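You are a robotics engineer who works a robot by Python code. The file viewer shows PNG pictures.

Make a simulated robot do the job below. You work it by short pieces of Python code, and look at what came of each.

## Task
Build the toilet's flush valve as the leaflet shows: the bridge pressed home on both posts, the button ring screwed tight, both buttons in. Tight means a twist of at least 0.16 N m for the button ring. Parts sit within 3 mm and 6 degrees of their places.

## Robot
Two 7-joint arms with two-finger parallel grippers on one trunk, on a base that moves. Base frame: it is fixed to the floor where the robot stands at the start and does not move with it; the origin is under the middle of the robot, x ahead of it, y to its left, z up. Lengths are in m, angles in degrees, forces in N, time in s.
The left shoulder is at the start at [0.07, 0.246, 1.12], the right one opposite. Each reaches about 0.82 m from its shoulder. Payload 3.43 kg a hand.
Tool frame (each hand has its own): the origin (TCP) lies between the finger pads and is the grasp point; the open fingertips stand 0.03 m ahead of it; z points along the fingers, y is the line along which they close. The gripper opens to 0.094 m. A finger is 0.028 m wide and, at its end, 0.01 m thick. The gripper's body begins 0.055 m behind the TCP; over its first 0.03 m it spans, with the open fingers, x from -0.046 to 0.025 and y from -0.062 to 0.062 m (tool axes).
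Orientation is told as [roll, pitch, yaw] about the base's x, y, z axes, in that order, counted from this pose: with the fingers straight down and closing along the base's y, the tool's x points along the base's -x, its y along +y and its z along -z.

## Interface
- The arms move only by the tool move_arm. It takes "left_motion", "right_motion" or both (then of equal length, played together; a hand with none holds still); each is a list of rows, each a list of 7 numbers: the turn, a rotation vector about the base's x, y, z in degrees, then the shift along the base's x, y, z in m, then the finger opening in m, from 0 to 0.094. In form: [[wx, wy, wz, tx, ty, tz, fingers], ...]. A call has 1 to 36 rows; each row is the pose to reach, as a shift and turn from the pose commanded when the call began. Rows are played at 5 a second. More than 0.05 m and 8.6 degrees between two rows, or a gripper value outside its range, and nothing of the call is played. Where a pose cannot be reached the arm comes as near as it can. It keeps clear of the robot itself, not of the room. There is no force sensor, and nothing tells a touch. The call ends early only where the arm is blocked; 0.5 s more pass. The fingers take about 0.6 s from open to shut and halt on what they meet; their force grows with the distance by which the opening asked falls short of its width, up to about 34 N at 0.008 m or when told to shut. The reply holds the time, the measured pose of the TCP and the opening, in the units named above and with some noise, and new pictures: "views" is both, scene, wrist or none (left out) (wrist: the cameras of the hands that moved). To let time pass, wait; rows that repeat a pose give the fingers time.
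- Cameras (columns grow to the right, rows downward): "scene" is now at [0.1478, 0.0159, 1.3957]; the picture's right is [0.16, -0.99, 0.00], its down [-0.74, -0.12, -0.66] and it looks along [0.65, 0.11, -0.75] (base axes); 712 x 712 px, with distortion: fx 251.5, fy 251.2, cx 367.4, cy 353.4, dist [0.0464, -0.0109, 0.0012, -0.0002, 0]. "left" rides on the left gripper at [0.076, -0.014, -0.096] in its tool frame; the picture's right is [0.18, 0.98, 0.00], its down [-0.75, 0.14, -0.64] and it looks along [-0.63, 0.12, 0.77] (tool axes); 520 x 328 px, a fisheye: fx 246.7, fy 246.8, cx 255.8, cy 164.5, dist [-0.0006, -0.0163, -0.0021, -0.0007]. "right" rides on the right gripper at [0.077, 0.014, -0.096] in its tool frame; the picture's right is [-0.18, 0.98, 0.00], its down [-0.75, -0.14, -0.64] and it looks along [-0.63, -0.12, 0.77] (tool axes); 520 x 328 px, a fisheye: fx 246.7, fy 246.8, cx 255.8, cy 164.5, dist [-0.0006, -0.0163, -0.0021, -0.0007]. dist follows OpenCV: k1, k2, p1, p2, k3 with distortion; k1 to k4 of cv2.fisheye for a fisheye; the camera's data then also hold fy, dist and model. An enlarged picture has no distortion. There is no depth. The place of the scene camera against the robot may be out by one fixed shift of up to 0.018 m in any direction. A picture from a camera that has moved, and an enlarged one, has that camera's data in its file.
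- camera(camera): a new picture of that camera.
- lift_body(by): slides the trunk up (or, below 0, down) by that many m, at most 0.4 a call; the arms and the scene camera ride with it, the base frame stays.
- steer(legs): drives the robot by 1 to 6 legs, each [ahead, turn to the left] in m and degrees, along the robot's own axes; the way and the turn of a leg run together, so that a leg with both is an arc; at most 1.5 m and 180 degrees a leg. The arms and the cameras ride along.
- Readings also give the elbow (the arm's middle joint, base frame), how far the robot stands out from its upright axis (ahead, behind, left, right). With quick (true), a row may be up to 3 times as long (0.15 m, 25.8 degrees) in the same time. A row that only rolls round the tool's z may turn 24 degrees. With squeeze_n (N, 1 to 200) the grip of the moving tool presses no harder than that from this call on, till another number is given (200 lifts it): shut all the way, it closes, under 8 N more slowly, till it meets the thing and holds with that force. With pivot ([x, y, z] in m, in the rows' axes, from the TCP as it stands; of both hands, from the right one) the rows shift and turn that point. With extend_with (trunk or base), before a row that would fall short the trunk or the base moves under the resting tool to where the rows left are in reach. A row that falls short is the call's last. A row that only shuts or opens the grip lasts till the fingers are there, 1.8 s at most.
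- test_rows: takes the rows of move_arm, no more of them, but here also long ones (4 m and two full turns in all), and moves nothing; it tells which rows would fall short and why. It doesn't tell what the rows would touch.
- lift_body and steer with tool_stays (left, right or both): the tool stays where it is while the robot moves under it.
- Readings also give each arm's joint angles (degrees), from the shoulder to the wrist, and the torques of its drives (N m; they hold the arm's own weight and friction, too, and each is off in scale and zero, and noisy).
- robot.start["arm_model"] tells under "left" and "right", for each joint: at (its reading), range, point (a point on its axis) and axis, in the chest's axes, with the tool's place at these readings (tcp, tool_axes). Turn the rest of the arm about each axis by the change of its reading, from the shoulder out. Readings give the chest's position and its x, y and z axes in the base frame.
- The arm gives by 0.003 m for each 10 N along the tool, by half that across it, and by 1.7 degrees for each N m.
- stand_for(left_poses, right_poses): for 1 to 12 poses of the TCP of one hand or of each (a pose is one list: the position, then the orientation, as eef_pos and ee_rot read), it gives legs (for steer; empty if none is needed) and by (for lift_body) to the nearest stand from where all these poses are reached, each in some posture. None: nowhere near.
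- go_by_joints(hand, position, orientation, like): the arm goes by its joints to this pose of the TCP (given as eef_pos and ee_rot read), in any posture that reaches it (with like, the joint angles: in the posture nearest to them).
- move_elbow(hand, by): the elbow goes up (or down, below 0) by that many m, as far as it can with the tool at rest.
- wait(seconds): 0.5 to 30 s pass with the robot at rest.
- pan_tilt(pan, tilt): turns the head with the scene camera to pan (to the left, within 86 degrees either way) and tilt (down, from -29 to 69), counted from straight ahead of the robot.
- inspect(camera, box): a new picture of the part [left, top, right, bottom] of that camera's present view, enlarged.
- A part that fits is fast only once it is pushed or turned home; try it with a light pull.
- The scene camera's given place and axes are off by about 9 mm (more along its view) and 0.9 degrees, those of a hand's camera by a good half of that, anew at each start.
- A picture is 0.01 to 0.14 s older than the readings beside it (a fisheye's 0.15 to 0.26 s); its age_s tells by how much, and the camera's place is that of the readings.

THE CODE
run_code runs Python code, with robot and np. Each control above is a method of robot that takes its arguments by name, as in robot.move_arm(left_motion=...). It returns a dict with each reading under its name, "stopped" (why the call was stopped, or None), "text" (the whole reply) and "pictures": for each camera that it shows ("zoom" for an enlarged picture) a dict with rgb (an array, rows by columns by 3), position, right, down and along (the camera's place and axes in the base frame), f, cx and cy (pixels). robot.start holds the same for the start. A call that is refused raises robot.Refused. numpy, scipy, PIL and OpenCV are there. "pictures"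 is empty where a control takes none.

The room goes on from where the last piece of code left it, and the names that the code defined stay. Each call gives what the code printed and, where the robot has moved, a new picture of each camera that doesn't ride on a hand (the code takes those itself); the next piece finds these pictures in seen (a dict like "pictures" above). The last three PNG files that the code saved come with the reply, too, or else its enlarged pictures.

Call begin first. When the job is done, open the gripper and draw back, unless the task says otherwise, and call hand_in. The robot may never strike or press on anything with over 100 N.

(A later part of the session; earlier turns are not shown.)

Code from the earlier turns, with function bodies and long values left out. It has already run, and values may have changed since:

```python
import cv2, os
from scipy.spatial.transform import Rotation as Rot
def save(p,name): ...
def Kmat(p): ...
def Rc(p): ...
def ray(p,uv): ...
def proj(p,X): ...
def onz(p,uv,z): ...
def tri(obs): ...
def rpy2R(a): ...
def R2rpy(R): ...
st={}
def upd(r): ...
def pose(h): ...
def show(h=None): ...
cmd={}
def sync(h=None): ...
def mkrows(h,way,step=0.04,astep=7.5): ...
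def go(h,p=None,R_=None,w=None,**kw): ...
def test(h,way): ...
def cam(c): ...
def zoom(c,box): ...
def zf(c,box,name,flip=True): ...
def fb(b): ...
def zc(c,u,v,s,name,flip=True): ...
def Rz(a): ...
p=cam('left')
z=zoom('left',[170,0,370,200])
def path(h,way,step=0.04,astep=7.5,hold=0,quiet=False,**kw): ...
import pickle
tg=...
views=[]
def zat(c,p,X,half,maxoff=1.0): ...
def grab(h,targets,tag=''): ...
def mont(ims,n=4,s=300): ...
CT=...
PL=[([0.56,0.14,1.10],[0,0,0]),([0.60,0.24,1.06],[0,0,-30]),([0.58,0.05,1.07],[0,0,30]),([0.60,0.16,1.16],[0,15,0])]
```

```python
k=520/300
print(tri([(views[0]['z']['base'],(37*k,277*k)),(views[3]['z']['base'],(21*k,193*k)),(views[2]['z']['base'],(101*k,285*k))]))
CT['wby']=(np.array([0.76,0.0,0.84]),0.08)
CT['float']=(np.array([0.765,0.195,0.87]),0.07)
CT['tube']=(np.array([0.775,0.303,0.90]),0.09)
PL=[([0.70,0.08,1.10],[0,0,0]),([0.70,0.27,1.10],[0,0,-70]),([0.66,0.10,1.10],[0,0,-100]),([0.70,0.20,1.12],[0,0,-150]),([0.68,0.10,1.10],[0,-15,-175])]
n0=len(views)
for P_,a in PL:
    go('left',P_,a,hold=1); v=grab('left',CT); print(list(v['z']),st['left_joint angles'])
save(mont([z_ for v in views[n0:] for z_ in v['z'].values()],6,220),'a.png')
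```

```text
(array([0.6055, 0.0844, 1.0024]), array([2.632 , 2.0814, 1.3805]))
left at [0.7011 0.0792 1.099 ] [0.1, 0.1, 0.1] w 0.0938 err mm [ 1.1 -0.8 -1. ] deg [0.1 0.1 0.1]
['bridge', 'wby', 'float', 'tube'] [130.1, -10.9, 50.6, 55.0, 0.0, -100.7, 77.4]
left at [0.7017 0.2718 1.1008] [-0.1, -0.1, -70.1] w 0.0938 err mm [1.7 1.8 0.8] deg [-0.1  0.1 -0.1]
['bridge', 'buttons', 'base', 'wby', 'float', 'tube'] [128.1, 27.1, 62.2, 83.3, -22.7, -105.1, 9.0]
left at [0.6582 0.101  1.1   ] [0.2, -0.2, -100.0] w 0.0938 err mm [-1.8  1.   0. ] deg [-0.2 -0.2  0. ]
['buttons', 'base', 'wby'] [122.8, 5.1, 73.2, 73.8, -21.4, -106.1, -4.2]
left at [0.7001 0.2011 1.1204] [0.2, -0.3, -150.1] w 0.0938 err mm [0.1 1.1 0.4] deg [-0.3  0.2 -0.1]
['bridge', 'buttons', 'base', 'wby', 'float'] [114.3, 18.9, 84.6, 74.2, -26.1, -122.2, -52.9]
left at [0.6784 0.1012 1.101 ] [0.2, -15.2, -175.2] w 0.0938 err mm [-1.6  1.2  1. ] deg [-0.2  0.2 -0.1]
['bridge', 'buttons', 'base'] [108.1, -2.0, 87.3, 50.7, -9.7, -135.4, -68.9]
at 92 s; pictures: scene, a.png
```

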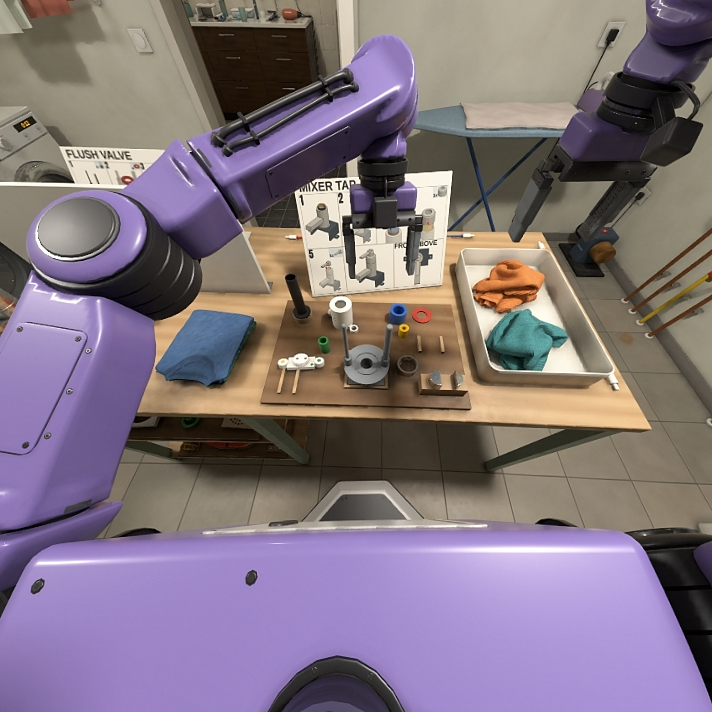

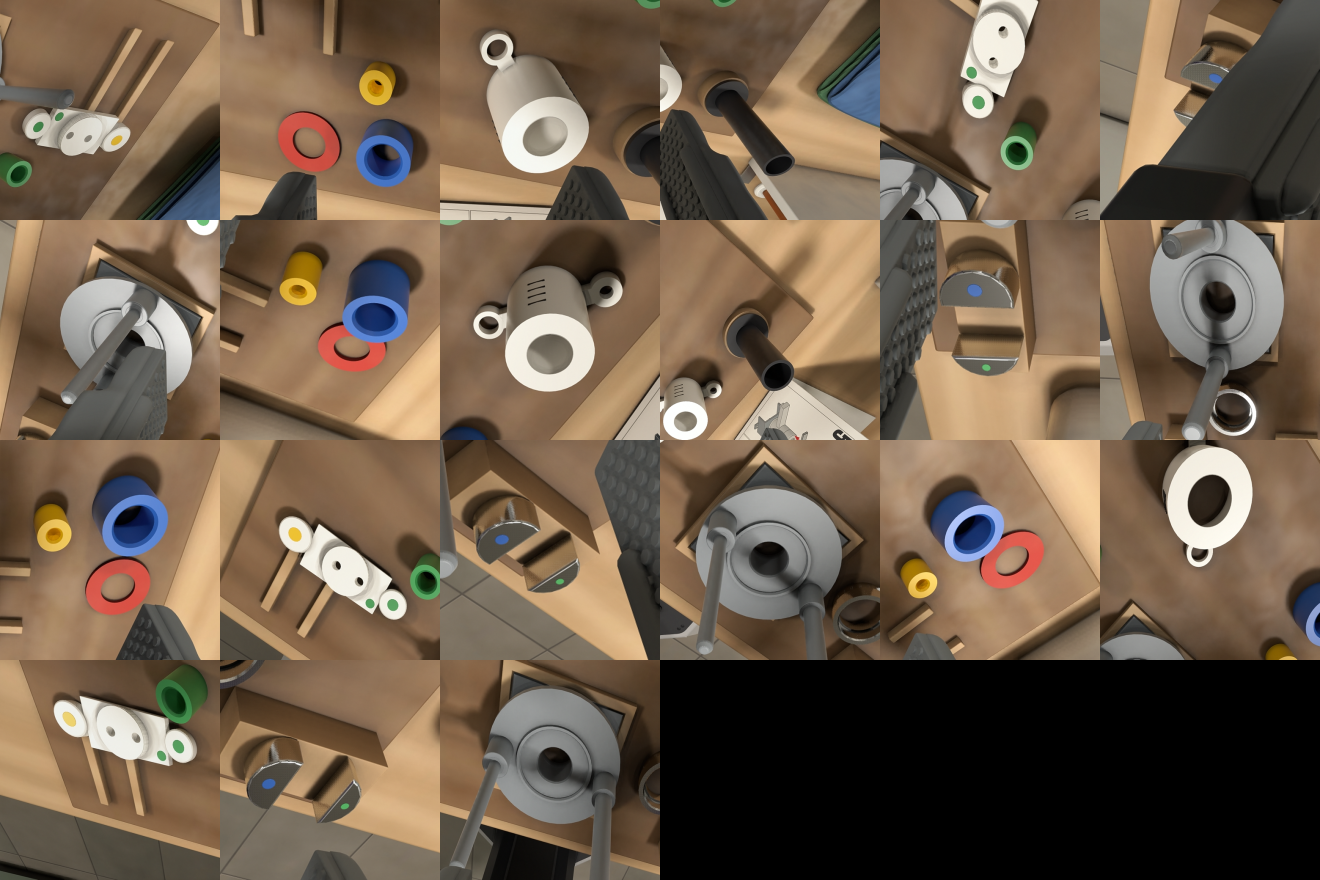

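```python
PL=[([0.62,0.17,1.11],[0,20,-110]),([0.60,0.20,1.10],[-25,0,-20]),([0.55,0.20,1.10],[0,-20,0]),([0.60,0.12,1.11],[20,10,20]),([0.60,0.22,1.11],[0,10,65]),([0.58,0.25,1.11],[0,0,0])]
n0=len(views)
for P_,a in PL:
    go('left',P_,a,hold=1); v=grab('left',CT); print(list(v['z']),st['left_joint angles'])
save(mont([z_ for v in views[n0:] for z_ in v['z'].values()],7,190),'a.png')
```

```text
left at [0.6187 0.1705 1.1095] [0.1, 19.7, -109.7] w 0.0938 err mm [-1.3  0.5 -0.5] deg [-0.3  0.   0.3]
['bridge', 'buttons', 'base', 'wby', 'float'] [133.9, 9.3, 67.3, 90.3, -20.9, -115.7, -3.7]
left at [0.6004 0.2015 1.0996] [-24.8, -0.1, -20.0] w 0.0938 err mm [ 0.4  1.5 -0.4] deg [ 0.2 -0.2  0. ]
['bridge', 'buttons', 'base', 'wby', 'float', 'tube'] [143.1, 30.8, 49.7, 103.8, -3.0, -76.6, 44.0]
left at [0.55   0.2007 1.0989] [-0.1, -20.1, 0.3] w 0.0938 err mm [ 0.   0.7 -1.1] deg [-0.1 -0.1  0.3]
['bridge', 'base', 'wby', 'float', 'tube'] [166.7, 19.3, 48.9, 124.6, -29.3, -64.0, 87.5]
left at [0.6012 0.1204 1.1102] [20.3, 9.9, 19.8] w 0.0938 err mm [1.2 0.4 0.2] deg [ 0.3  0.  -0.3]
['bridge', 'buttons', 'base', 'wby', 'float', 'tube'] [141.5, -12.0, 45.5, 69.4, 23.0, -121.5, 107.4]
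left at [0.5997 0.219  1.1099] [0.0, 9.9, 64.9] w 0.0938 err mm [-0.3 -1.  -0.1] deg [ 0.1 -0.  -0.1]
['bridge', 'base', 'float', 'tube'] [161.0, 11.4, 32.2, 102.9, 11.7, -78.1, 118.7]
left at [0.5799 0.2507 1.1092] [0.1, -0.2, 0.3] w 0.0938 err mm [-0.1  0.7 -0.8] deg [ 0.1 -0.2  0.3]
['bridge', 'buttons', 'base', 'wby', 'float', 'tube'] [157.5, 24.0, 43.6, 110.0, -9.7, -85.7, 74.4]
at 106 s; pictures: scene, a.png
```

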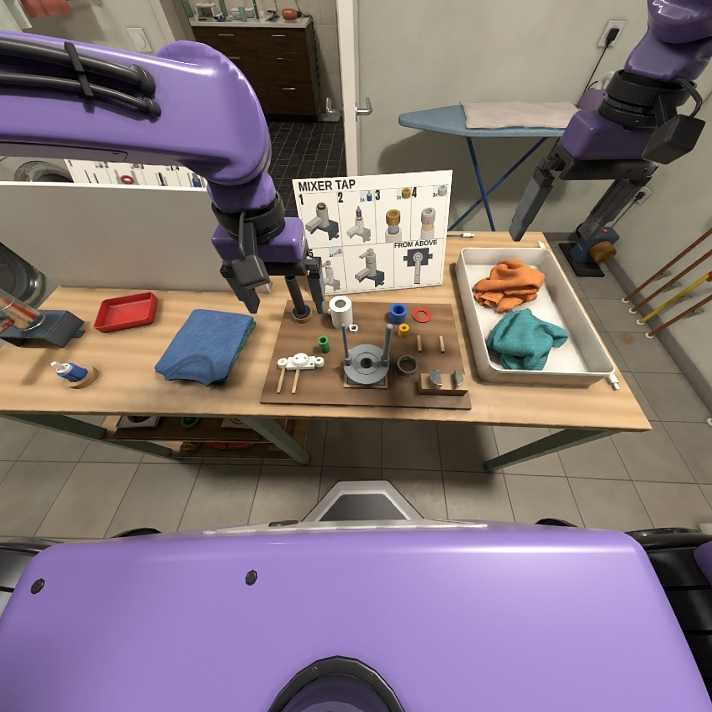

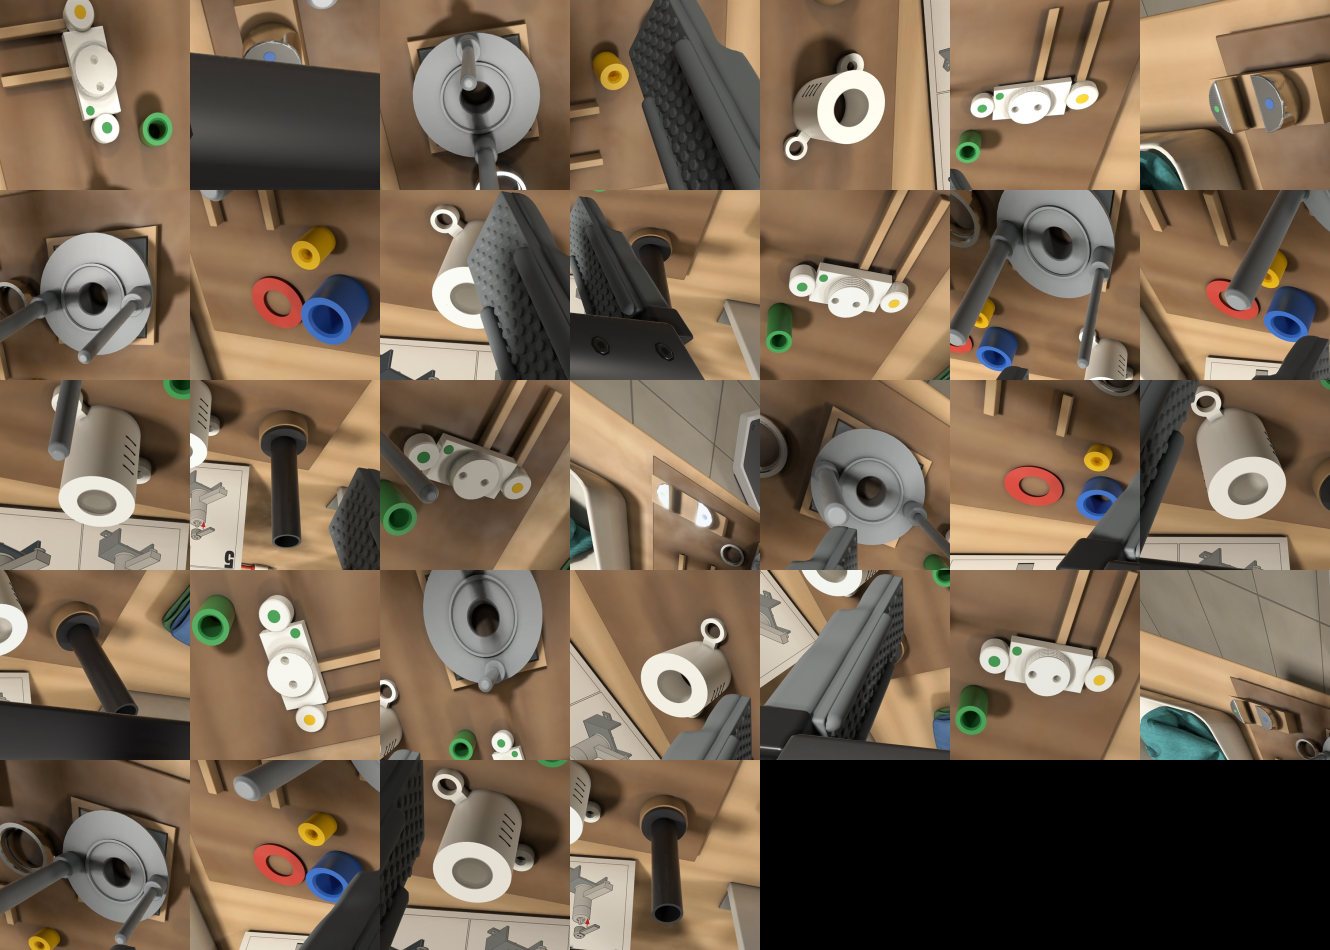

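```python
go('left',[0.62,0.45,1.12],[0,0,0])
CT['ring']=(tg['ring'],0.05)
PL=[([0.62,-0.02,1.10],[0,0,0]),([0.56,0.10,1.10],[0,0,0]),([0.58,0.03,1.08],[0,0,30]),([0.70,0.06,1.10],[0,0,0]),([0.70,-0.02,1.10],[0,0,70]),([0.66,0.16,1.10],[0,0,100]),
([0.70,0.08,1.12],[0,0,150]),([0.68,0.16,1.10],[0,-15,175]),([0.62,0.08,1.11],[0,20,110]),([0.60,0.06,1.10],[25,0,20]),([0.55,0.05,1.10],[0,-20,0]),([0.60,0.15,1.11],[-20,10,-20]),([0.60,0.04,1.11],[0,10,-65]),([0.58,0.0,1.11],[0,10,0])]
n0=len(views)
for P_,a in PL:
    go('right',P_,a,hold=1); v=grab('right',CT); print(list(v['z']),st['right_joint angles'])
go('right',[0.62,-0.17,1.12],[0,0,0])
pickle.dump(views,open('views.pk','wb'))
save(mont([z_ for v in views[n0:] for z_ in v['z'].values()],10,130),'a.png')
```

```text
left at [0.622  0.451  1.1195] [0.1, -0.2, 0.3] w 0.0938 err mm [ 2.   1.  -0.5] deg [ 0.1 -0.2  0.3]
right at [ 0.6202 -0.0199  1.0988] [0.1, 0.0, -0.1] w 0.0939 err mm [ 0.2  0.1 -1.2] deg [ 0.1 -0.  -0.1]
['bridge', 'buttons', 'base', 'wby', 'float', 'tube', 'ring'] [168.7, 3.2, 15.4, 106.8, 14.1, -74.6, 39.4]
right at [0.5594 0.1008 1.0995] [0.0, 0.0, -0.1] w 0.0939 err mm [-0.6  0.8 -0.5] deg [ 0.   0.  -0.1]
['bridge', 'buttons', 'base', 'wby', 'float', 'tube', 'ring'] [168.6, 2.0, 36.2, 109.1, 11.4, -74.4, 61.5]
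right at [0.5798 0.0308 1.0806] [0.2, 0.1, 30.2] w 0.0939 err mm [-0.2  0.8  0.6] deg [0.1 0.2 0.2]
['bridge', 'buttons', 'base', 'wby', 'float', 'tube', 'ring'] [157.5, 23.5, 39.8, 113.7, -12.4, -79.0, 42.6]
right at [0.7008 0.0597 1.0991] [-0.3, 0.0, 0.2] w 0.0939 err mm [ 0.8 -0.3 -0.9] deg [-0.3 -0.   0.2]
['wby', 'float', 'tube'] [144.6, 6.5, 35.2, 80.6, 0.2, -87.8, 61.2]
right at [ 0.7014 -0.0196  1.1012] [0.0, -0.1, 70.3] w 0.0939 err mm [1.4 0.4 1.2] deg [ 0.1 -0.   0.3]
['bridge', 'base', 'wby', 'float', 'tube', 'ring'] [138.4, 27.8, 47.9, 86.9, -17.5, -97.6, 0.1]
right at [0.6599 0.1622 1.1   ] [0.2, 0.2, 100.2] w 0.0939 err mm [-0.1  2.2  0. ] deg [-0.2  0.2  0.2]
['bridge', 'base', 'float', 'tube'] [130.9, 6.5, 62.4, 77.7, -15.0, -99.0, -11.4]
right at [0.7005 0.0809 1.1212] [-0.2, -0.4, 149.8] w 0.0939 err mm [0.5 0.9 1.2] deg [ 0.4  0.2 -0.2]
['bridge', 'buttons', 'base', 'float', 'tube', 'ring'] [122.9, 19.4, 72.4, 76.2, -21.6, -112.7, -59.3]
right at [0.6792 0.1601 1.0978] [-0.3, -15.0, 175.0] w 0.0939 err mm [-0.8  0.1 -2.2] deg [ 0.3 -0.  -0.1]
['bridge', 'buttons', 'base', 'ring'] [113.6, 4.4, 77.8, 58.4, -6.9, -126.7, -75.0]
right at [0.6192 0.0814 1.1104] [-0.4, 19.9, 109.7] w 0.0939 err mm [-0.8  1.4  0.4] deg [ 0.2 -0.3 -0.2]
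['bridge', 'buttons', 'base', 'wby', 'float', 'tube', 'ring'] [143.6, 11.5, 56.7, 96.2, -18.8, -105.9, -12.5]
right at [0.6    0.059  1.0998] [24.8, -0.2, 19.8] w 0.0939 err mm [ 0.  -1.  -0.2] deg [-0.1 -0.3 -0.2]
['bridge', 'buttons', 'base', 'wby', 'float', 'tube', 'ring'] [153.5, 27.8, 36.8, 106.5, 6.5, -73.7, 34.1]
right at [0.5495 0.0502 1.099 ] [0.1, -20.0, -0.1] w 0.0939 err mm [-0.5  0.2 -1. ] deg [ 0.1 -0.  -0.1]
['bridge', 'buttons', 'base', 'wby', 'float', 'tube', 'ring'] [170.1, 24.4, 44.4, 128.7, -30.4, -64.5, 86.3]
right at [0.5997 0.1484 1.1098] [-20.2, 10.2, -19.8] w 0.0939 err mm [-0.3 -1.6 -0.2] deg [-0.1  0.3  0.2]
['bridge', 'buttons', 'base', 'wby', 'float', 'tube', 'ring'] [142.5, -8.3, 45.5, 73.4, 21.1, -120.0, 107.9]
right at [0.6005 0.0405 1.1107] [0.1, 9.9, -65.1] w 0.0939 err mm [0.5 0.5 0.7] deg [-0.  -0.1 -0.1]
['buttons', 'base', 'wby', 'float', 'ring'] [162.3, 16.2, 30.6, 105.8, 8.5, -78.6, 120.2]
right at [ 0.5802 -0.001   1.1096] [0.0, 9.8, -0.1] w 0.0939 err mm [ 0.2 -1.  -0.4] deg [-0.  -0.2 -0.1]
['bridge', 'buttons', 'base', 'wby', 'float', 'tube', 'ring'] [153.5, 29.8, 42.7, 107.0, -3.1, -98.6, 76.8]
right at [ 0.6193 -0.1676  1.1185] [-0.2, 0.1, -0.1] w 0.0939 err mm [-0.7  2.4 -1.5] deg [-0.2  0.1 -0.1]
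at 137 s; pictures: scene, a.png
```

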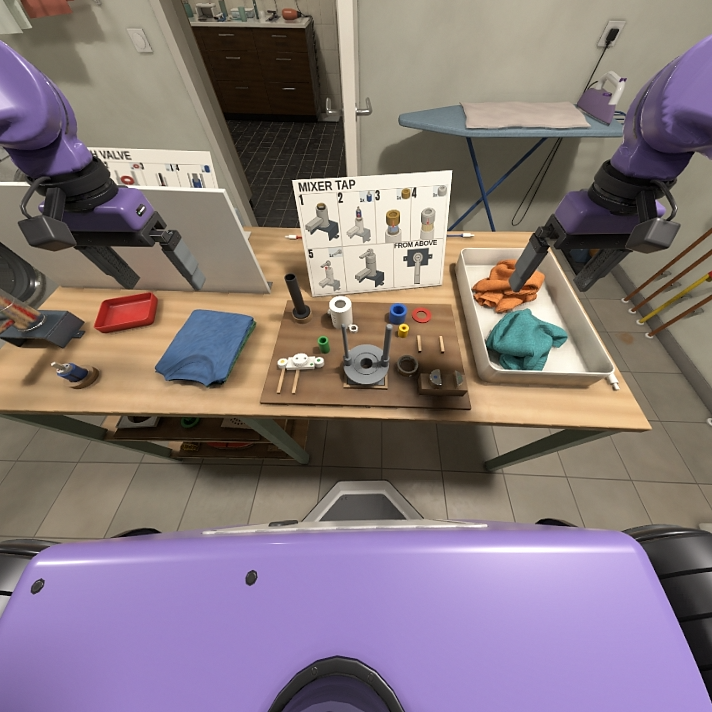

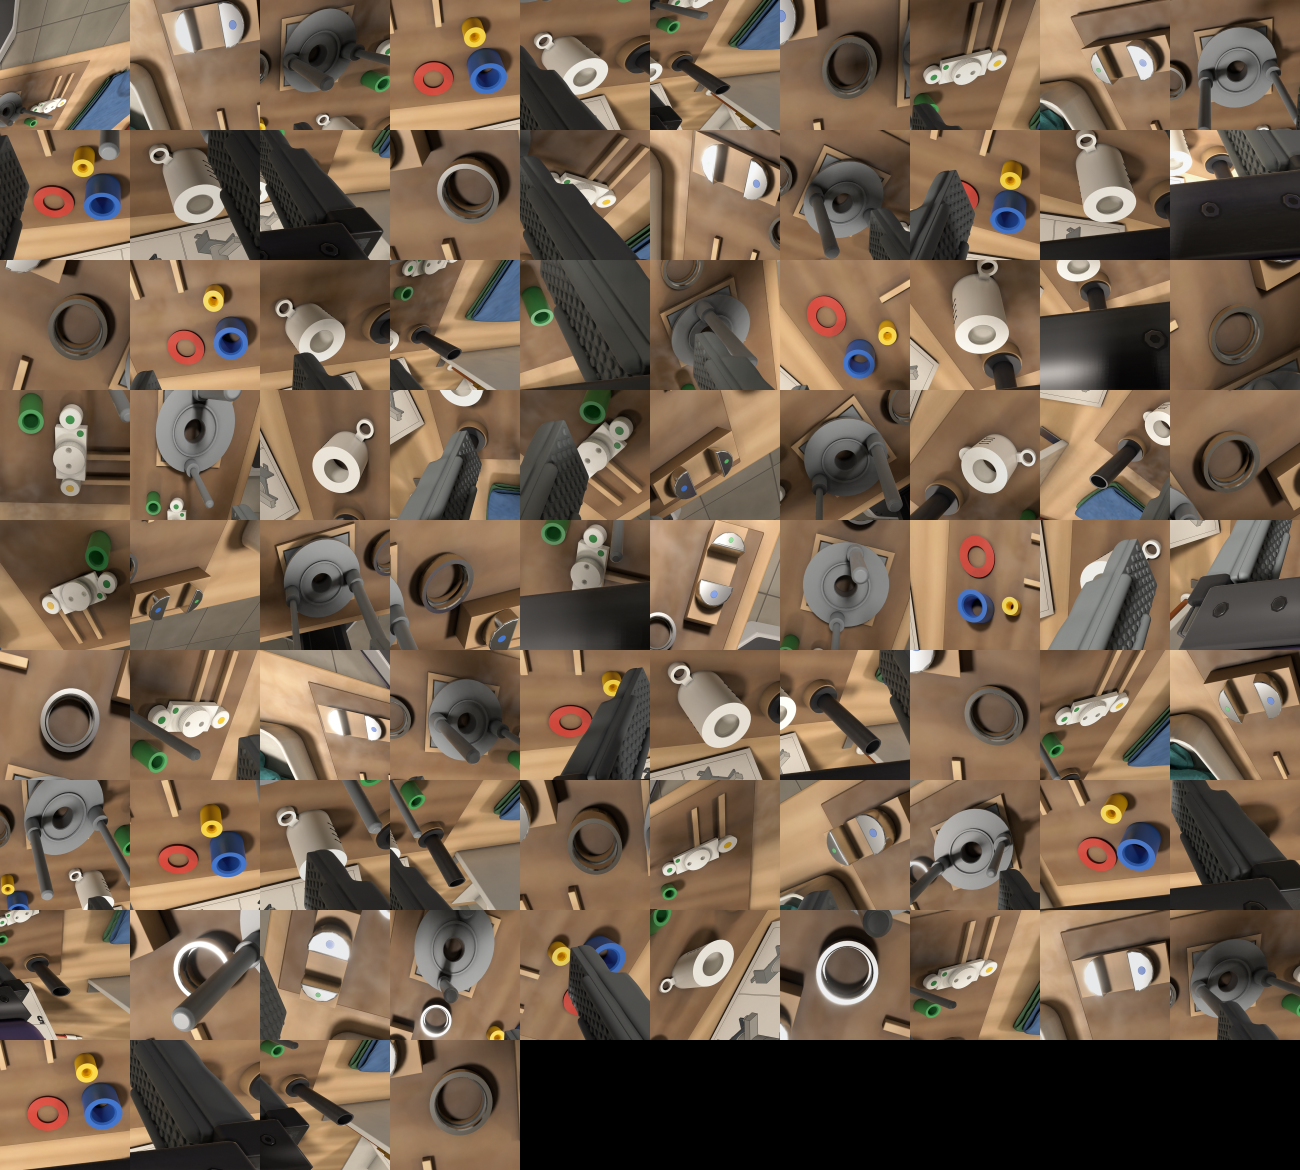

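```python
from scipy import ndimage as ndi
from scipy.optimize import least_squares
k=520/300
def T3(key,a,b,c): return tri([(views[0]['z'][key],np.array(a)*k),(views[1]['z'][key],np.array(b)*k),(views[3]['z'][key],np.array(c)*k)])[0]
dots={'bg':T3('bridge',(61,140),(68,195),(55,142)),'bp':T3('bridge',(97,125),(89,165),(92,124)),'by':T3('bridge',(220,163),(219,133),(226,163)),
      'ug':T3('buttons',(141,161),(146,172),(128,149)),'ub':T3('buttons',(236,184),(209,149),(228,171))}
print(dots)
def blobs(im,col):
    f=cv2.GaussianBlur(im.astype(np.float32),(0,0),0.8); r,g,b=f[...,0],f[...,1],f[...,2]
    if col=='g': s=(g-np.maximum(r,b))
    elif col=='b': s=(b-np.maximum(r,g))
    else: s=np.minimum(r,g)-b-np.abs(r-g)*0.5
    th={'g':18,'b':18,'y':70}[col]
    lab,n=ndi.label(s>th); out=[]
    for i,sl in enumerate(ndi.find_objects(lab)):
        m=lab==i+1; a=m.sum()
        if a<25 or a>2500: continue
        if sl[0].start<2 or sl[1].start<2 or sl[0].stop>im.shape[0]-2 or sl[1].stop>im.shape[1]-2: continue
        ys,xs=np.nonzero(m); C=np.cov(xs,ys); fill=a/(4*np.pi*np.sqrt(max(np.linalg.det(C),1e-9)))
        if fill>0.975: out.append((xs.mean(),ys.mean(),a,fill))
    return out
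obs=[]
for i,v in enumerate(views):
    for nm,X in dots.items():
        key='bridge' if nm[0]=='b' else 'buttons'
        if key not in v['z']: continue
        zz=v['z'][key]; col={'bg':'g','bp':'g','by':'y','ug':'g','ub':'b'}[nm]
        best=None
        for b in blobs(zz['rgb'],col):
            e=np.linalg.norm(onz(zz,b[:2],X[2])-X)
            if e<0.0095 and (best is None or e<best[0]): best=(e,b)
        if best: obs.append((i,key,nm,np.array(best[1][:2])))
print(len(obs),[sum(o[0]==i for o in obs) for i in range(len(views))])
# nominal mounts
MN={}
for h in('left','right'):
    vs=[v for v in views if v['h']==h]
    t=np.array([v['read'][1].T@(v['full']['position']-v['read'][0]) for v in vs]); t2=np.array([v['cmd'][1].T@(v['full']['position']-v['cmd'][0]) for v in vs])
    Rm=Rot.from_matrix([v['read'][1].T@Rc(v['full']) for v in vs]); m=Rm.mean()
    MN[h]=(t.mean(0),m.as_matrix()); print(h,t.mean(0),t.std(0),t2.std(0),np.degrees((Rm*m.inv()).as_rotvec().std(0)))
```

```text
{'bg': array([0.6266, 0.2493, 0.8343]), 'bp': array([0.615 , 0.2657, 0.8331]), 'by': array([0.6219, 0.3388, 0.8357]), 'ug': array([ 0.557 , -0.0851,  0.873 ]), 'ub': array([ 0.5583, -0.0297,  0.8748])}
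100 [5, 5, 1, 4, 3, 3, 2, 5, 5, 4, 5, 3, 4, 3, 4, 4, 5, 3, 0, 0, 2, 4, 5, 4, 2, 5, 5, 2, 3]
left [ 0.0769 -0.0141 -0.0956] [0.0012 0.0011 0.0009] [0.0011 0.0013 0.0007] [0.0899 0.1052 0.0737]
right [ 0.0768  0.0154 -0.0967] [0.0016 0.0014 0.0007] [0.002  0.0011 0.0007] [0.0887 0.1016 0.0619]
at 137 s; pictures: none, as the robot has not moved
```

```python
from scipy.sparse import lil_matrix
def RV(v): return Rot.from_rotvec(v).as_matrix()
def LG(R): return Rot.from_matrix(R).as_rotvec()
def prior(v):
    h=v['h']; t,Rm=MN[h]; Rt=Rc(v['full'])@Rm.T; Rt=Rot.from_matrix(Rt).as_matrix()
    Rr=Rot.from_matrix([Rt,v['read'][1]]).mean().as_matrix()
    pc=v['full']['position']-Rr@t
    return pc,Rr
def prior2(v):
    pc,Rr=prior(v); return (pc+v['read'][0]+v['cmd'][0])/3,Rr
MT={h:MN[h] for h in MN}
def withpose(pic,tcp,h):
    q=dict(pic); t,Rm=MT[h]; Rw=tcp[1]@Rm
    q['position']=tcp[0]+tcp[1]@t; q['right'],q['down'],q['along']=Rw.T
    return q
dn=list(dots); nv=len(views); PR=[prior2(v) for v in views]
def unpack(x):
    for j,h in enumerate(('left','right')): MT[h]=(MN[h][0]+x[6*j:6*j+3],MN[h][1]@RV(x[6*j+3:6*j+6]))
    P={n:x[12+3*j:15+3*j] for j,n in enumerate(dn)}; o=12+3*len(dn)
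    T=[(PR[i][0]+x[o+6*i:o+6*i+3],RV(x[o+6*i+3:o+6*i+6])@PR[i][1]) for i in range(nv)]
    return P,T,x[o:].reshape(-1,6)
def res(x):
    P,T,d=unpack(x); r=[]
    for i,key,nm,uv in obs:
        r+=list((proj(withpose(views[i]['z'][key],T[i],views[i]['h']),P[nm])-uv)/0.4)
    return np.r_[r,(d[:,:3]/0.0006).ravel(),(d[:,3:]/np.radians(0.07)).ravel()]
x0=np.r_[np.zeros(12),np.concatenate([dots[n] for n in dn]),np.zeros(6*nv)]
s=least_squares(res,x0,loss='soft_l1',x_scale=1e-3,max_nfev=60)
P,T,d=unpack(s.x); r=res(s.x)[:2*len(obs)].reshape(-1,2)*0.4
print(P); print('px',np.round(np.sort(np.linalg.norm(r,axis=1))[[50,80,90,95,97,98,99]],2))
print(s.x[:12]*np.array([1e3]*3+[57.3]*3+[1e3]*3+[57.3]*3)); 
cov=np.linalg.inv(s.jac.T@s.jac); print('sd',np.sqrt(np.diag(cov))[:27]*1e3)
print(d[:,:3].std(0)*1e3,np.degrees(d[:,3:].std(0)))
for nm,f in (('read',lambda v:v['read'][0]),('cmd',lambda v:v['cmd'][0]),('cam',lambda v:prior(v)[0])):
    e=np.array([f(v)-T[i][0] for i,v in enumerate(views)]); print(nm,e.mean(0)*1e3,e.std(0)*1e3)
```

```text
{'bg': array([0.6267, 0.2477, 0.8347]), 'bp': array([0.6145, 0.2641, 0.835 ]), 'by': array([0.622 , 0.3374, 0.8369]), 'ug': array([ 0.556 , -0.0835,  0.8767]), 'ub': array([ 0.5578, -0.0296,  0.8766])}
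px [0.13 0.26 0.36 0.5  0.52 0.52 1.33]
[ 2.5949 -2.801   0.0374 -0.3215  0.1741  0.0243  4.6773 -5.5146 -3.7056 -0.4453  0.0606  0.0476]
sd [0.6507 0.55   1.0429 1.5885 1.7849 1.6799 0.8428 0.5742 1.0749 2.136  1.8551 1.8182 0.3348 0.4057 0.9759 0.3622 0.4442 0.9785 0.4969 0.6408 1.008  0.5302
 0.6299 0.9733 0.4342 0.4805 0.9497]
[0.9465 0.7696 0.4004] [0.0902 0.0288 0.6246]
read [ 0.4803 -0.1735 -0.0696] [0.9828 0.8212 0.6889]
cmd [ 0.463  -0.5148  0.0856] [1.1164 1.1195 0.548 ]
cam [-0.4789  0.3911  0.0219] [1.1853 0.9509 0.6454]
at 137 s; pictures: none, as the robot has not moved
```

```python
for i,v in enumerate(views):
    print(i,v['h'][0],[o[2] for o in obs if o[0]==i],np.round(d[i,:3]*1e3,1),np.round(np.degrees(d[i,3:]),2),'read',np.round((v['read'][0]-T[i][0])*1e3,1),'cam',np.round((prior(v)[0]-T[i][0])*1e3,1),'cmd',np.round((v['cmd'][0]-T[i][0])*1e3,1))
```

```text
0 l ['bg', 'bp', 'by', 'ug', 'ub'] [ 0.9  0.1 -1.1] [-0.01 -0.02  0.02] read [-0.5 -0.3  1.7] cam [-1.3  0.4  0.9] cmd [-0.8 -0.4  0.6]
1 l ['bg', 'bp', 'by', 'ug', 'ub'] [-0.2 -1.   0.6] [-0.02 -0.   -0.17] read [ 0.2  0.5 -1.3] cam [ 0.   1.4 -0.6] cmd [0.5 1.1 0.1]
2 l ['bg'] [-0.3 -0.7 -0.7] [-0.06  0.02  0.01] read [-0.2  0.   0.7] cam [0.2 1.2 0.6] cmd [0.8 1.  0.8]
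3 l ['bg', 'bp', 'by', 'ug'] [-0.3  0.9  0.3] [ 0.09  0.01 -0.04] read [ 1.5 -0.4 -0.5] cam [-0.3 -1.1  0.2] cmd [-0.3 -1.2 -0.4]
4 l ['bg', 'bp', 'by'] [0.  0.4 0.2] [ 0.03  0.   -0.01] read [ 0.7 -0.9 -0.4] cam [-0.3 -0.3 -0.7] cmd [-0.4 -0.1  0.6]
5 l ['bg', 'bp', 'ub'] [0.  1.4 0.5] [-0.01  0.02 -0.03] read [ 1.5 -0.6  0.4] cam [-1.4 -1.2 -1.6] cmd [-0.2 -2.4 -0.4]
6 l ['ug', 'ub'] [-0.4 -0.   0.2] [-0.01  0.02 -0.  ] read [ 0.3  0.4 -0.1] cam [-1.2  0.1 -0.4] cmd [ 2.1 -0.6 -0.1]
7 l ['bg', 'bp', 'by', 'ug', 'ub'] [ 0.6  1.  -0. ] [ 0.04 -0.03  0.04] read [-0.  -0.3 -0.1] cam [-1.8 -1.3  0.7] cmd [-0.1 -1.4 -0.5]
8 l ['bg', 'bp', 'by', 'ug', 'ub'] [-1.6 -0.7  0.1] [0.09 0.04 0.29] read [1.2 1.3 0. ] cam [0.8 0.7 0.6] cmd [ 2.8  0.1 -1. ]
9 l ['bg', 'bp', 'by', 'ub'] [ 0.8 -0.2  0.8] [-0.11 -0.04 -0.46] read [-1.3  0.4 -1.2] cam [-1.2  0.3 -0.5] cmd [-0.  -0.1 -0.7]
10 l ['bg', 'bp', 'by', 'ug', 'ub'] [ 0.9 -0.3 -0.3] [ 0.29 -0.09 -1.62] read [-0.5  0.5  0.1] cam [-1.4  1.3  0.3] cmd [-0.9 -1.   0.5]
11 l ['bg', 'bp', 'by'] [0.4 0.  0.1] [ 0.01 -0.02 -0.01] read [-0.6  0.1 -1. ] cam [0.2 0.5 0.6] cmd [-0.6 -0.6  0.1]
12 l ['bg', 'bp', 'by', 'ub'] [-0.2  0.1 -0.4] [-0.01  0.02  0.04] read [0.8 0.  0.9] cam [ 0.2  0.1 -0.4] cmd [-0.4 -0.4  0.7]
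13 l ['bg', 'bp', 'by'] [ 0.3 -0.1 -0.1] [-0.01 -0.02  0.03] read [-0.3 -1.1  0.3] cam [-0.7  1.3 -0.5] cmd [ 0.  -0.1  0.4]
14 l ['bg', 'bp', 'by', 'ub'] [ 0.  -1.1 -0. ] [-0.13  0.01  1.68] read [ 0.3  1.3 -0.5] cam [-0.9  1.3  0.4] cmd [0.4 0.6 0.3]
15 r ['bg', 'bp', 'by', 'ub'] [ 0.7 -0.5 -0.3] [-0.07 -0.02  0.03] read [-0.2  0.4 -0.3] cam [-1.4  0.9  0.2] cmd [-0.4  0.3  0.9]
16 r ['bg', 'bp', 'by', 'ug', 'ub'] [-0.  -0.3 -0.3] [-0.13  0.02  0.03] read [0.4 0.8 0.2] cam [-1.3  0.2 -0.1] cmd [ 1.  -0.   0.7]
17 r ['bp', 'by', 'ub'] [ 0.2 -0.5 -0.1] [-0.02 -0.02 -0.09] read [-0.4  0.6  0.5] cam [ 0.1  1.  -0.3] cmd [-0.2 -0.2 -0.1]
18 r [] [ 0. -0. -0.] [ 0.  0. -0.] read [ 0.5  0.2 -0.1] cam [-0.2 -0.7 -0.7] cmd [-0.3  0.5  0.8]
19 r [] [0. 0. 0.] [-0.  0. -0.] read [ 1.3 -0.5  0.8] cam [-1.2  1.3 -0.3] cmd [-0.1 -0.9 -0.4]
20 r ['bg', 'bp'] [0.3 0.3 0.1] [ 0.02 -0.02 -0.01] read [ 0.   0.2 -0.1] cam [-1.2  1.   0.1] cmd [ 0.1 -2.  -0.1]
21 r ['bg', 'bp', 'ug', 'ub'] [-0.2 -0.  -0.1] [-0.    0.01  0.02] read [ 0.8 -0.5  0.5] cam [-0.7  1.9  0.4] cmd [ 0.3 -1.4 -0.7]
22 r ['bg', 'bp', 'by', 'ug', 'ub'] [-0.1 -0.2  0.1] [-0.04  0.01  0.  ] read [ 0.2 -0.4 -1.5] cam [-1.1  1.6  0.5] cmd [ 1.  -0.5  0.7]
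23 r ['bg', 'bp', 'ug', 'ub'] [-1.9  2.6  0.6] [0.17 0.06 1.71] read [ 1.5 -2.6 -0.2] cam [ 1.9 -1.  -1. ] cmd [ 2.3 -4.  -0.6]
24 r ['bg', 'bp'] [-4.  -0.6 -0.8] [-0.1   0.04  0.05] read [ 4.1 -0.4  0.5] cam [3.7 1.7 1.2] cmd [4.1 0.6 0.7]
25 r ['bg', 'bp', 'by', 'ug', 'ub'] [-0.7  1.3 -0.1] [0.18 0.05 0.64] read [ 0.5 -1.6 -0.5] cam [ 0.6 -0.6  0.2] cmd [ 1.  -1.8  0.5]
26 r ['bg', 'bp', 'by', 'ug', 'ub'] [ 0.1 -0.2  0.3] [-0.03 -0.01 -0.07] read [-0.1 -0.3 -0.5] cam [-0.5 -0.5 -0.2] cmd [ 0.2  1.3 -0.3]
27 r ['ug', 'ub'] [ 0.2  0.4 -0.3] [ 0.03 -0.02 -0.04] read [ 1.  -0.7  0.2] cam [-2.3  0.8  1.3] cmd [ 0.5 -1.2 -0.5]
28 r ['bg', 'bp', 'ub'] [-0.1  0.8  0.2] [ 0.08 -0.01 -1.49] read [ 0.9 -1.3 -0.4] cam [-1.3 -0.7 -0.3] cmd [ 0.7 -0.3  0. ]
at 137 s; pictures: none, as the robot has not moved
```

```python
def grab(h,targets,tag='',keep=True):
    upd(robot.wait(seconds=0.7))
    p=cam(h); v={'h':h,'full':p,'cmd':cmd[h],'read':pose(h),'z':{},'tag':tag,'w':st[h+'_width']}
    pc=withpose(p,prior2(v),h)
    for k,(X,half) in targets.items():
        zz=zat(h,pc,X,half)
        if zz is not None: v['z'][k]=zz
    if keep: views.append(v)
    return v
old=views; views=[]; dots={n:P[n].copy() for n in P}
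CT['green']=(np.array([0.67,0.236,0.85]),0.03)
PLr=[([0.62,-0.02,1.10],[0,0,0]),([0.56,0.10,1.10],[0,0,0]),([0.56,0.0,1.06],[0,0,20]),([0.70,0.06,1.10],[0,0,0]),([0.66,0.22,1.07],[0,0,0]),([0.68,-0.02,1.10],[0,0,70]),([0.66,0.16,1.10],[0,0,100]),
([0.70,0.08,1.12],[0,0,150]),([0.68,0.16,1.10],[0,-15,175]),([0.62,0.08,1.11],[0,20,110]),([0.60,0.06,1.10],[25,0,20]),([0.55,0.05,1.10],[0,-20,0]),([0.60,0.15,1.11],[-20,10,-20]),([0.60,0.04,1.11],[0,10,-65]),([0.58,0.12,1.12],[0,20,0])]
for P_,a in PLr:
    go('right',P_,a,quiet=True); v=grab('right',CT)
go('right',[0.62,-0.17,1.12],[0,0,0])
print(len(views))
```

```text
right at [ 0.6198 -0.171   1.1182] [-0.1, 0.2, 0.0] w 0.0939 err mm [-0.2 -1.  -1.8] deg [-0.1  0.2  0. ]
15
at 178 s; pictures: scene, 462_zoom.png, 463_zoom.png, 464_zoom.png
```

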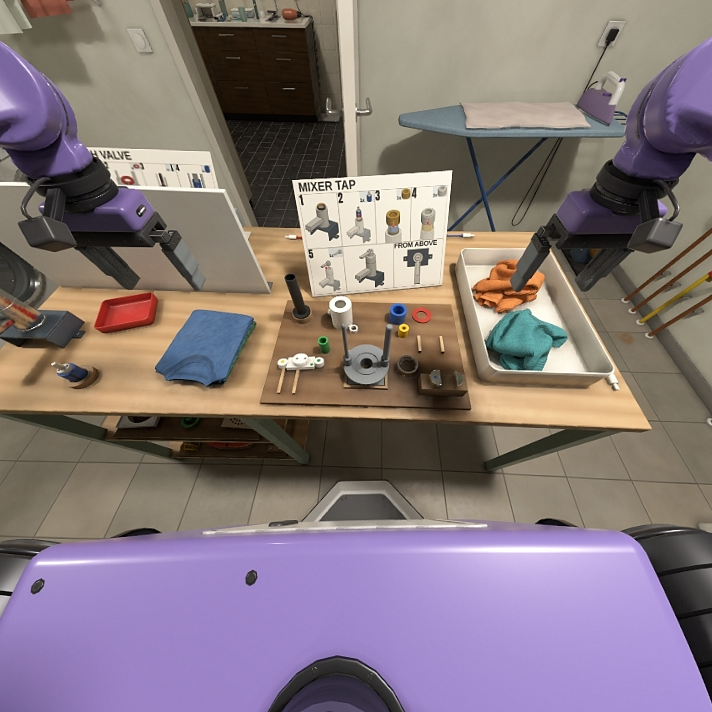

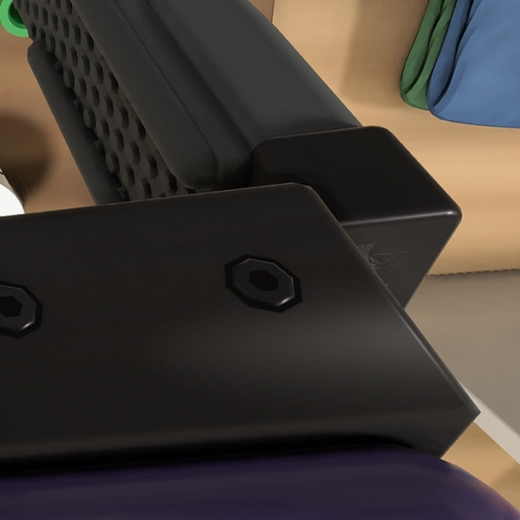

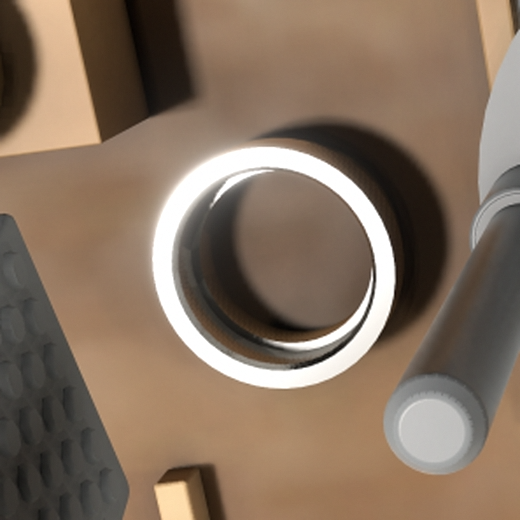

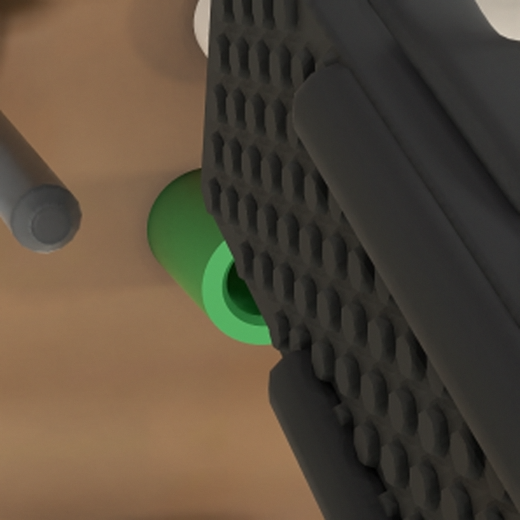

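```python
PLl=[([0.58,0.25,1.11],[0,0,0]),([0.56,0.14,1.10],[0,0,0]),([0.60,0.27,1.06],[0,0,-20]),([0.58,0.06,1.08],[0,0,10]),([0.60,0.16,1.14],[0,20,0]),([0.70,0.08,1.10],[0,0,0]),([0.72,0.25,1.08],[0,0,0]),([0.70,0.27,1.10],[0,0,-70]),([0.66,0.10,1.10],[0,0,-100]),([0.70,0.20,1.12],[0,0,-150]),([0.68,0.10,1.10],[0,-15,-175]),
([0.62,0.17,1.11],[0,20,-110]),([0.60,0.20,1.10],[-25,0,-20]),([0.55,0.20,1.10],[0,-20,0]),([0.60,0.12,1.11],[20,10,20]),([0.60,0.22,1.11],[0,10,65])]
for P_,a in PLl:
    go('left',P_,a,quiet=True); v=grab('left',CT)
go('left',[0.62,0.45,1.12],[0,0,0])
pickle.dump(views,open('views.pk','wb'))
obs=[]
nv=len(views); PR=[prior2(v) for v in views]
for i,v in enumerate(views):
    for nm,X in dots.items():
        key='bridge' if nm[0]=='b' else 'buttons'
        if key not in v['z']: continue
        zz=withpose(v['z'][key],PR[i],v['h']); col={'bg':'g','bp':'g','by':'y','ug':'g','ub':'b'}[nm]
        best=None
        for b in blobs(zz['rgb'],col):
            e=np.linalg.norm(onz(zz,b[:2],X[2])-X)
            if e<0.006 and (best is None or e<best[0]): best=(e,b)
        if best: obs.append((i,key,nm,np.array(best[1][:2])))
x0=np.r_[s.x[:27],np.zeros(6*nv)]
s=least_squares(res,x0,loss='soft_l1',x_scale=1e-3,max_nfev=40)
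P,T,d=unpack(s.x); r=res(s.x)[:2*len(obs)].reshape(-1,2)*0.4
print(len(obs),P); print('px',np.round(np.percentile(np.linalg.norm(r,axis=1),[50,90,99,100]),2))
print(s.x[:12]*np.array([1e3]*3+[57.3]*3+[1e3]*3+[57.3]*3)); 
cov=np.linalg.inv(s.jac.T@s.jac); print('sd',np.sqrt(np.diag(cov))[:27]*1e3)
print(d[:,:3].std(0)*1e3,np.degrees(d[:,3:].std(0)))
for nm,f in (('read',lambda v:v['read'][0]),('cmd',lambda v:v['cmd'][0]),('cam',lambda v:prior(v)[0])):
    e=np.array([f(v)-T[i][0] for i,v in enumerate(views)]); print(nm,e.mean(0)*1e3,e.std(0)*1e3)
```

```text
left at [0.6202 0.4514 1.1204] [0.0, -0.1, 0.1] w 0.0938 err mm [0.2 1.4 0.4] deg [ 0.  -0.1  0.1]
113 {'bg': array([0.6266, 0.2476, 0.8332]), 'bp': array([0.6144, 0.2639, 0.8335]), 'by': array([0.6218, 0.3372, 0.8353]), 'ug': array([ 0.5566, -0.0836,  0.875 ]), 'ub': array([ 0.5583, -0.0297,  0.875 ])}
px [0.09 0.22 0.41 0.51]
[ 2.5868 -2.8333  2.1862 -0.3399  0.2162 -0.0775  3.6005 -5.8842 -2.2453 -0.2966  0.134  -0.0753]
sd [0.558  0.4112 0.7395 1.3092 1.2426 1.2506 0.559  0.4258 0.7434 1.3361 1.2754 1.2529 0.2378 0.2781 0.7434 0.2565 0.3045 0.7462 0.3419 0.4428 0.7695 0.3869
 0.4765 0.7277 0.3247 0.3683 0.712 ]
[0.265  0.2671 0.3577] [0.0189 0.016  0.0339]
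read [ 0.0606  0.216  -0.0845] [0.6531 0.528  0.5063]
cmd [ 0.1864 -0.4291  0.1477] [0.712  0.7966 0.6896]
cam [-0.26    0.2297 -0.0561] [0.6089 0.8183 0.5618]
at 222 s; pictures: scene, 619_zoom.png, 620_zoom.png, 621_zoom.png
```

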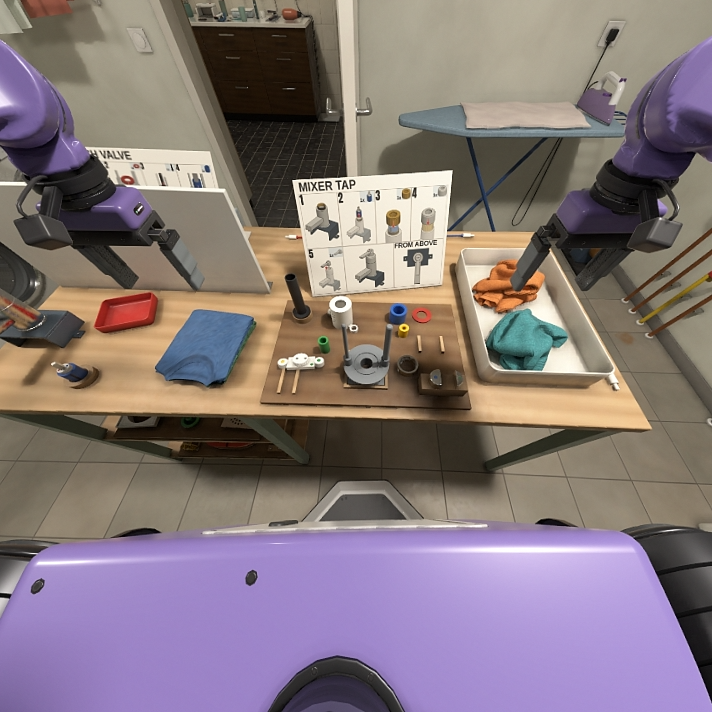

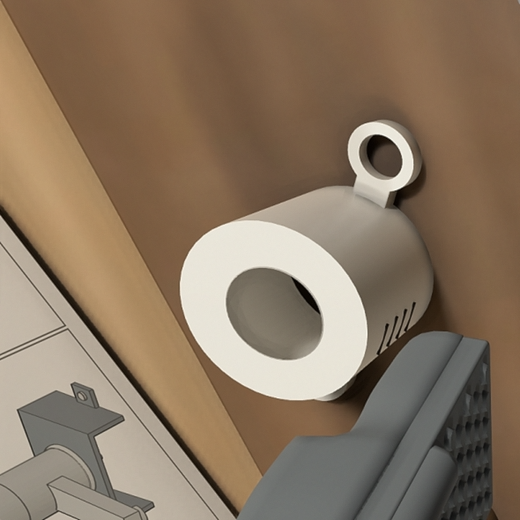

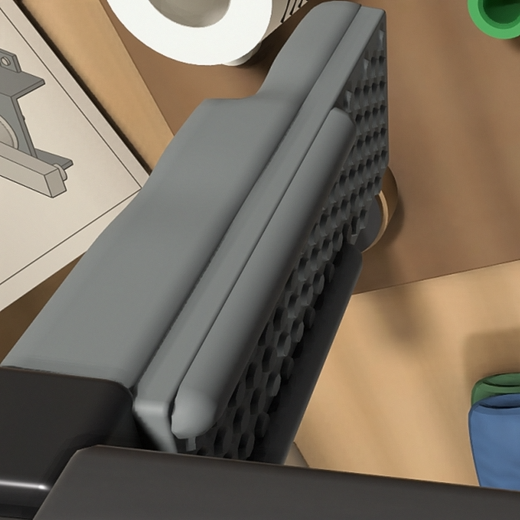

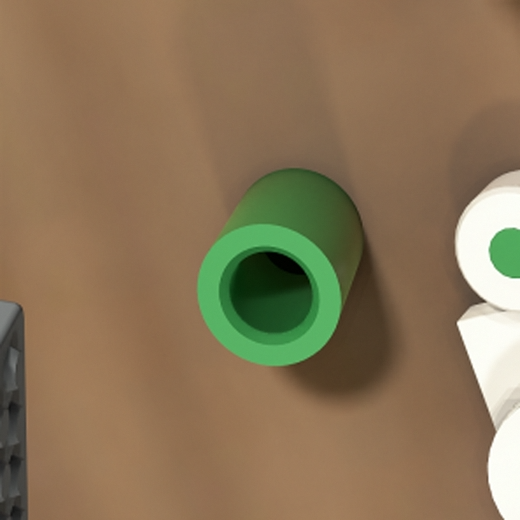

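```python
P,T,d=unpack(s.x)
for i,v in enumerate(views): v['T']=T[i]
def pics(vs,keys=None): return [withpose(zz,v['T'],v['h']) for v in vs for k_,zz in v['z'].items() if keys is None or k_ in keys]
def blank(): save(np.zeros((8,8,3),np.uint8),'n.png')
_gc={}
def smooth(pic,sg):
    key=(id(pic['rgb']),sg)
    if key not in _gc:
        if len(_gc)>300: _gc.clear()
        _gc[key]=(pic['rgb'],cv2.GaussianBlur(pic['rgb'].astype(np.float32),(0,0),sg))
    return _gc[key][1]
def samp(im,uv):
    sh=uv.shape[:-1]; u=uv.reshape(-1,2).astype(np.float32); n=len(u); pad=(-n)%1000
    u=np.vstack([u,np.zeros((pad,2),np.float32)]).reshape(-1,1000,2)
    o=cv2.remap(im,u[...,0],u[...,1],cv2.INTER_LINEAR,borderMode=cv2.BORDER_REPLICATE)
    return o.reshape(-1,3)[:n].reshape(*sh,3)
def cpts(c,n=48,Rm=None,ang=None):
    a=np.linspace(0,2*np.pi,n,endpoint=False) if ang is None else ang; e=np.c_[np.cos(a),np.sin(a),0*a]
    if Rm is not None: e=e@Rm.T
    return np.array(c[:3])+c[3]*e,e
def inside(pic,uv,m=4):
    H,W=pic['rgb'].shape[:2]; return (uv[...,0]>m)&(uv[...,0]<W-m)&(uv[...,1]>m)&(uv[...,1]<H-m)
def coarse(ps,c0,dxy=0.005,dz=0.015,dr=0.003,st_=0.001):
    g=np.array(np.meshgrid(np.arange(-dxy,dxy+1e-9,st_),np.arange(-dxy,dxy+1e-9,st_),np.arange(-dz,dz+1e-9,st_*1.5),np.arange(-dr,dr+1e-9,st_*0.75),indexing='ij')).reshape(4,-1).T+c0
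    a=np.linspace(0,2*np.pi,16,endpoint=False); e=np.c_[np.cos(a),np.sin(a),0*a]; sc=np.zeros(len(g))
    ps=[p for p in ps if inside(p,proj(p,c0[:3]),20)][:14]
    for p in ps:
        im=smooth(p,1.0); o=[]
        for sgn in(-1,1):
            X=g[:,None,:3]+(g[:,None,3:]+sgn*0.0007)*e[None]; o.append(samp(im,proj(p,X.reshape(-1,3)).reshape(len(g),-1,2)))
        sc+=np.minimum(np.linalg.norm(o[0]-o[1],axis=2),50).mean(1)
    return g[sc.argmax()]
def edges(p,c,w=0.001,n=48,Rm=None,ang=None,thr=4):
    X,e=cpts(c,n,Rm,ang); uv=proj(p,X); X2,_=cpts(c,n,Rm,(np.linspace(0,2*np.pi,n,endpoint=False) if ang is None else ang)+0.01); tv=proj(p,X2)-uv; nv_=np.c_[tv[:,1],-tv[:,0]]; nv_/=np.linalg.norm(nv_,axis=1)[:,None]
    wp=max(2.5,w*p['f']/np.linalg.norm(np.array(c[:3])-p['position'])); ts=np.arange(-wp-0.5,wp+0.51,0.5)
    pr=samp(smooth(p,0.8),uv[:,None]+nv_[:,None]*ts[None,:,None]); g=np.linalg.norm(pr[:,2:]-pr[:,:-2],axis=2); tt=ts[1:-1]
    j=(g*np.exp(-0.5*(tt/wp)**2)).argmax(1); ok=(j>0)&(j<len(tt)-1)&inside(p,uv); j=np.clip(j,1,len(tt)-2); I=np.arange(len(j))
    a,b,c_=g[I,j-1],g[I,j],g[I,j+1]; ok&=(b>thr)&(b>=a)&(b>=c_)
    off=tt[j]+0.5*np.clip(0.5*(a-c_)/np.minimum(a-2*b+c_,-1e-6),-1,1)
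    return ok,uv+nv_*off[:,None],nv_
def fitc(ps,c,ws=(0.0012,0.0007,0.0005),fix=(),Rm=None,ang=None,n=48,verbose=True,name='',thr=4):
    c=np.array(c,float); free=[i for i in range(4) if i not in fix]
    ps=[p for p in ps if inside(p,proj(p,c[:3]),0) and (c[:3]-p['position'])@p['along']>0]
    for w in ws:
        E=[(p,)+edges(p,c,w,n,Rm,ang,thr) for p in ps]
        E=[e for e in E if e[1].mean()>0.35]
        def f(x):
            cc=c.copy(); cc[free]=x; X,_=cpts(cc,n,Rm,ang)
            return np.concatenate([((proj(p,X)-q)*nn).sum(1)[ok]*np.linalg.norm(cc[:3]-p['position'])/p['f']*1e3 for p,ok,q,nn in E])
        so=least_squares(f,c[free],loss='cauchy',f_scale=0.15,x_scale=1e-3); c[free]=so.x
    if verbose: print(name,np.round(c*1e3,1),'views',len(E),'med',round(float(np.median(np.abs(so.fun))),2),'in',round(float(np.mean(np.abs(so.fun)<0.25)),2))
    return c
def draw(p,cs,sc=1.0,col=(255,0,255)):
    im=cv2.resize(p['rgb'],None,fx=sc,fy=sc,interpolation=cv2.INTER_CUBIC).copy()
    for c in cs:
        Rm=None
        if isinstance(c,tuple) and len(c)==2: c,Rm=c
        X=cpts(c,36,Rm)[0] if len(c)==4 else np.array(c).reshape(-1,3)
        for u in np.atleast_2d(proj(p,X)):
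            if np.all(np.abs(u)<5000): cv2.circle(im,tuple(np.round(((u+0.5)*sc-0.5)*16).astype(int).tolist()),16,col,-1,cv2.LINE_AA,4)
    return im
C={}
ini={'washer_o':('wby',[0.786,-0.033,0.823,0.024]),'blue_o':('wby',[0.79,0.037,0.85,0.018]),'yellow_o':('wby',[0.722,0.027,0.845,0.010]),'green_o':('green',[0.67,0.236,0.855,0.010]),
     'float_o':('float',[0.767,0.192,0.89,0.024]),'ring_o':('ring',[0.613,0.022,0.84,0.024]),'disc':('base',[0.608,0.127,0.85,0.055]),'tube_o':('tube',[0.775,0.305,0.965,0.011])}
for n_,(key,c0) in ini.items():
    ps_=pics(views,[key]); c=coarse(ps_,np.array(c0),0.007,0.018,0.004,0.0014); C[n_]=fitc(ps_,c,name=n_)
v=views[10]; save(mont([draw(p_,C.values()) for p_ in pics([views[15]])],4,330),'a.png')
```

```text
washer_o [788.6 -35.2 820.   27.9] views 20 med 0.09 in 0.84
blue_o [783.6  39.1 852.7  20.4] views 2 med 0.52 in 0.4
yellow_o [721.1  24.9 846.    6.5] views 21 med 0.08 in 0.89
green_o [669.1 237.  861.4   9. ] views 22 med 0.05 in 0.98
float_o [765.6 195.5 890.2  28.9] views 23 med 0.07 in 0.92
ring_o [612.2  23.4 838.4  21. ] views 24 med 0.09 in 0.83
disc [608.3 126.6 850.1  55.8] views 28 med 0.08 in 0.92
tube_o [783.  311.9 963.2  12.6] views 14 med 0.23 in 0.52
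at 222 s; pictures: a.png
```

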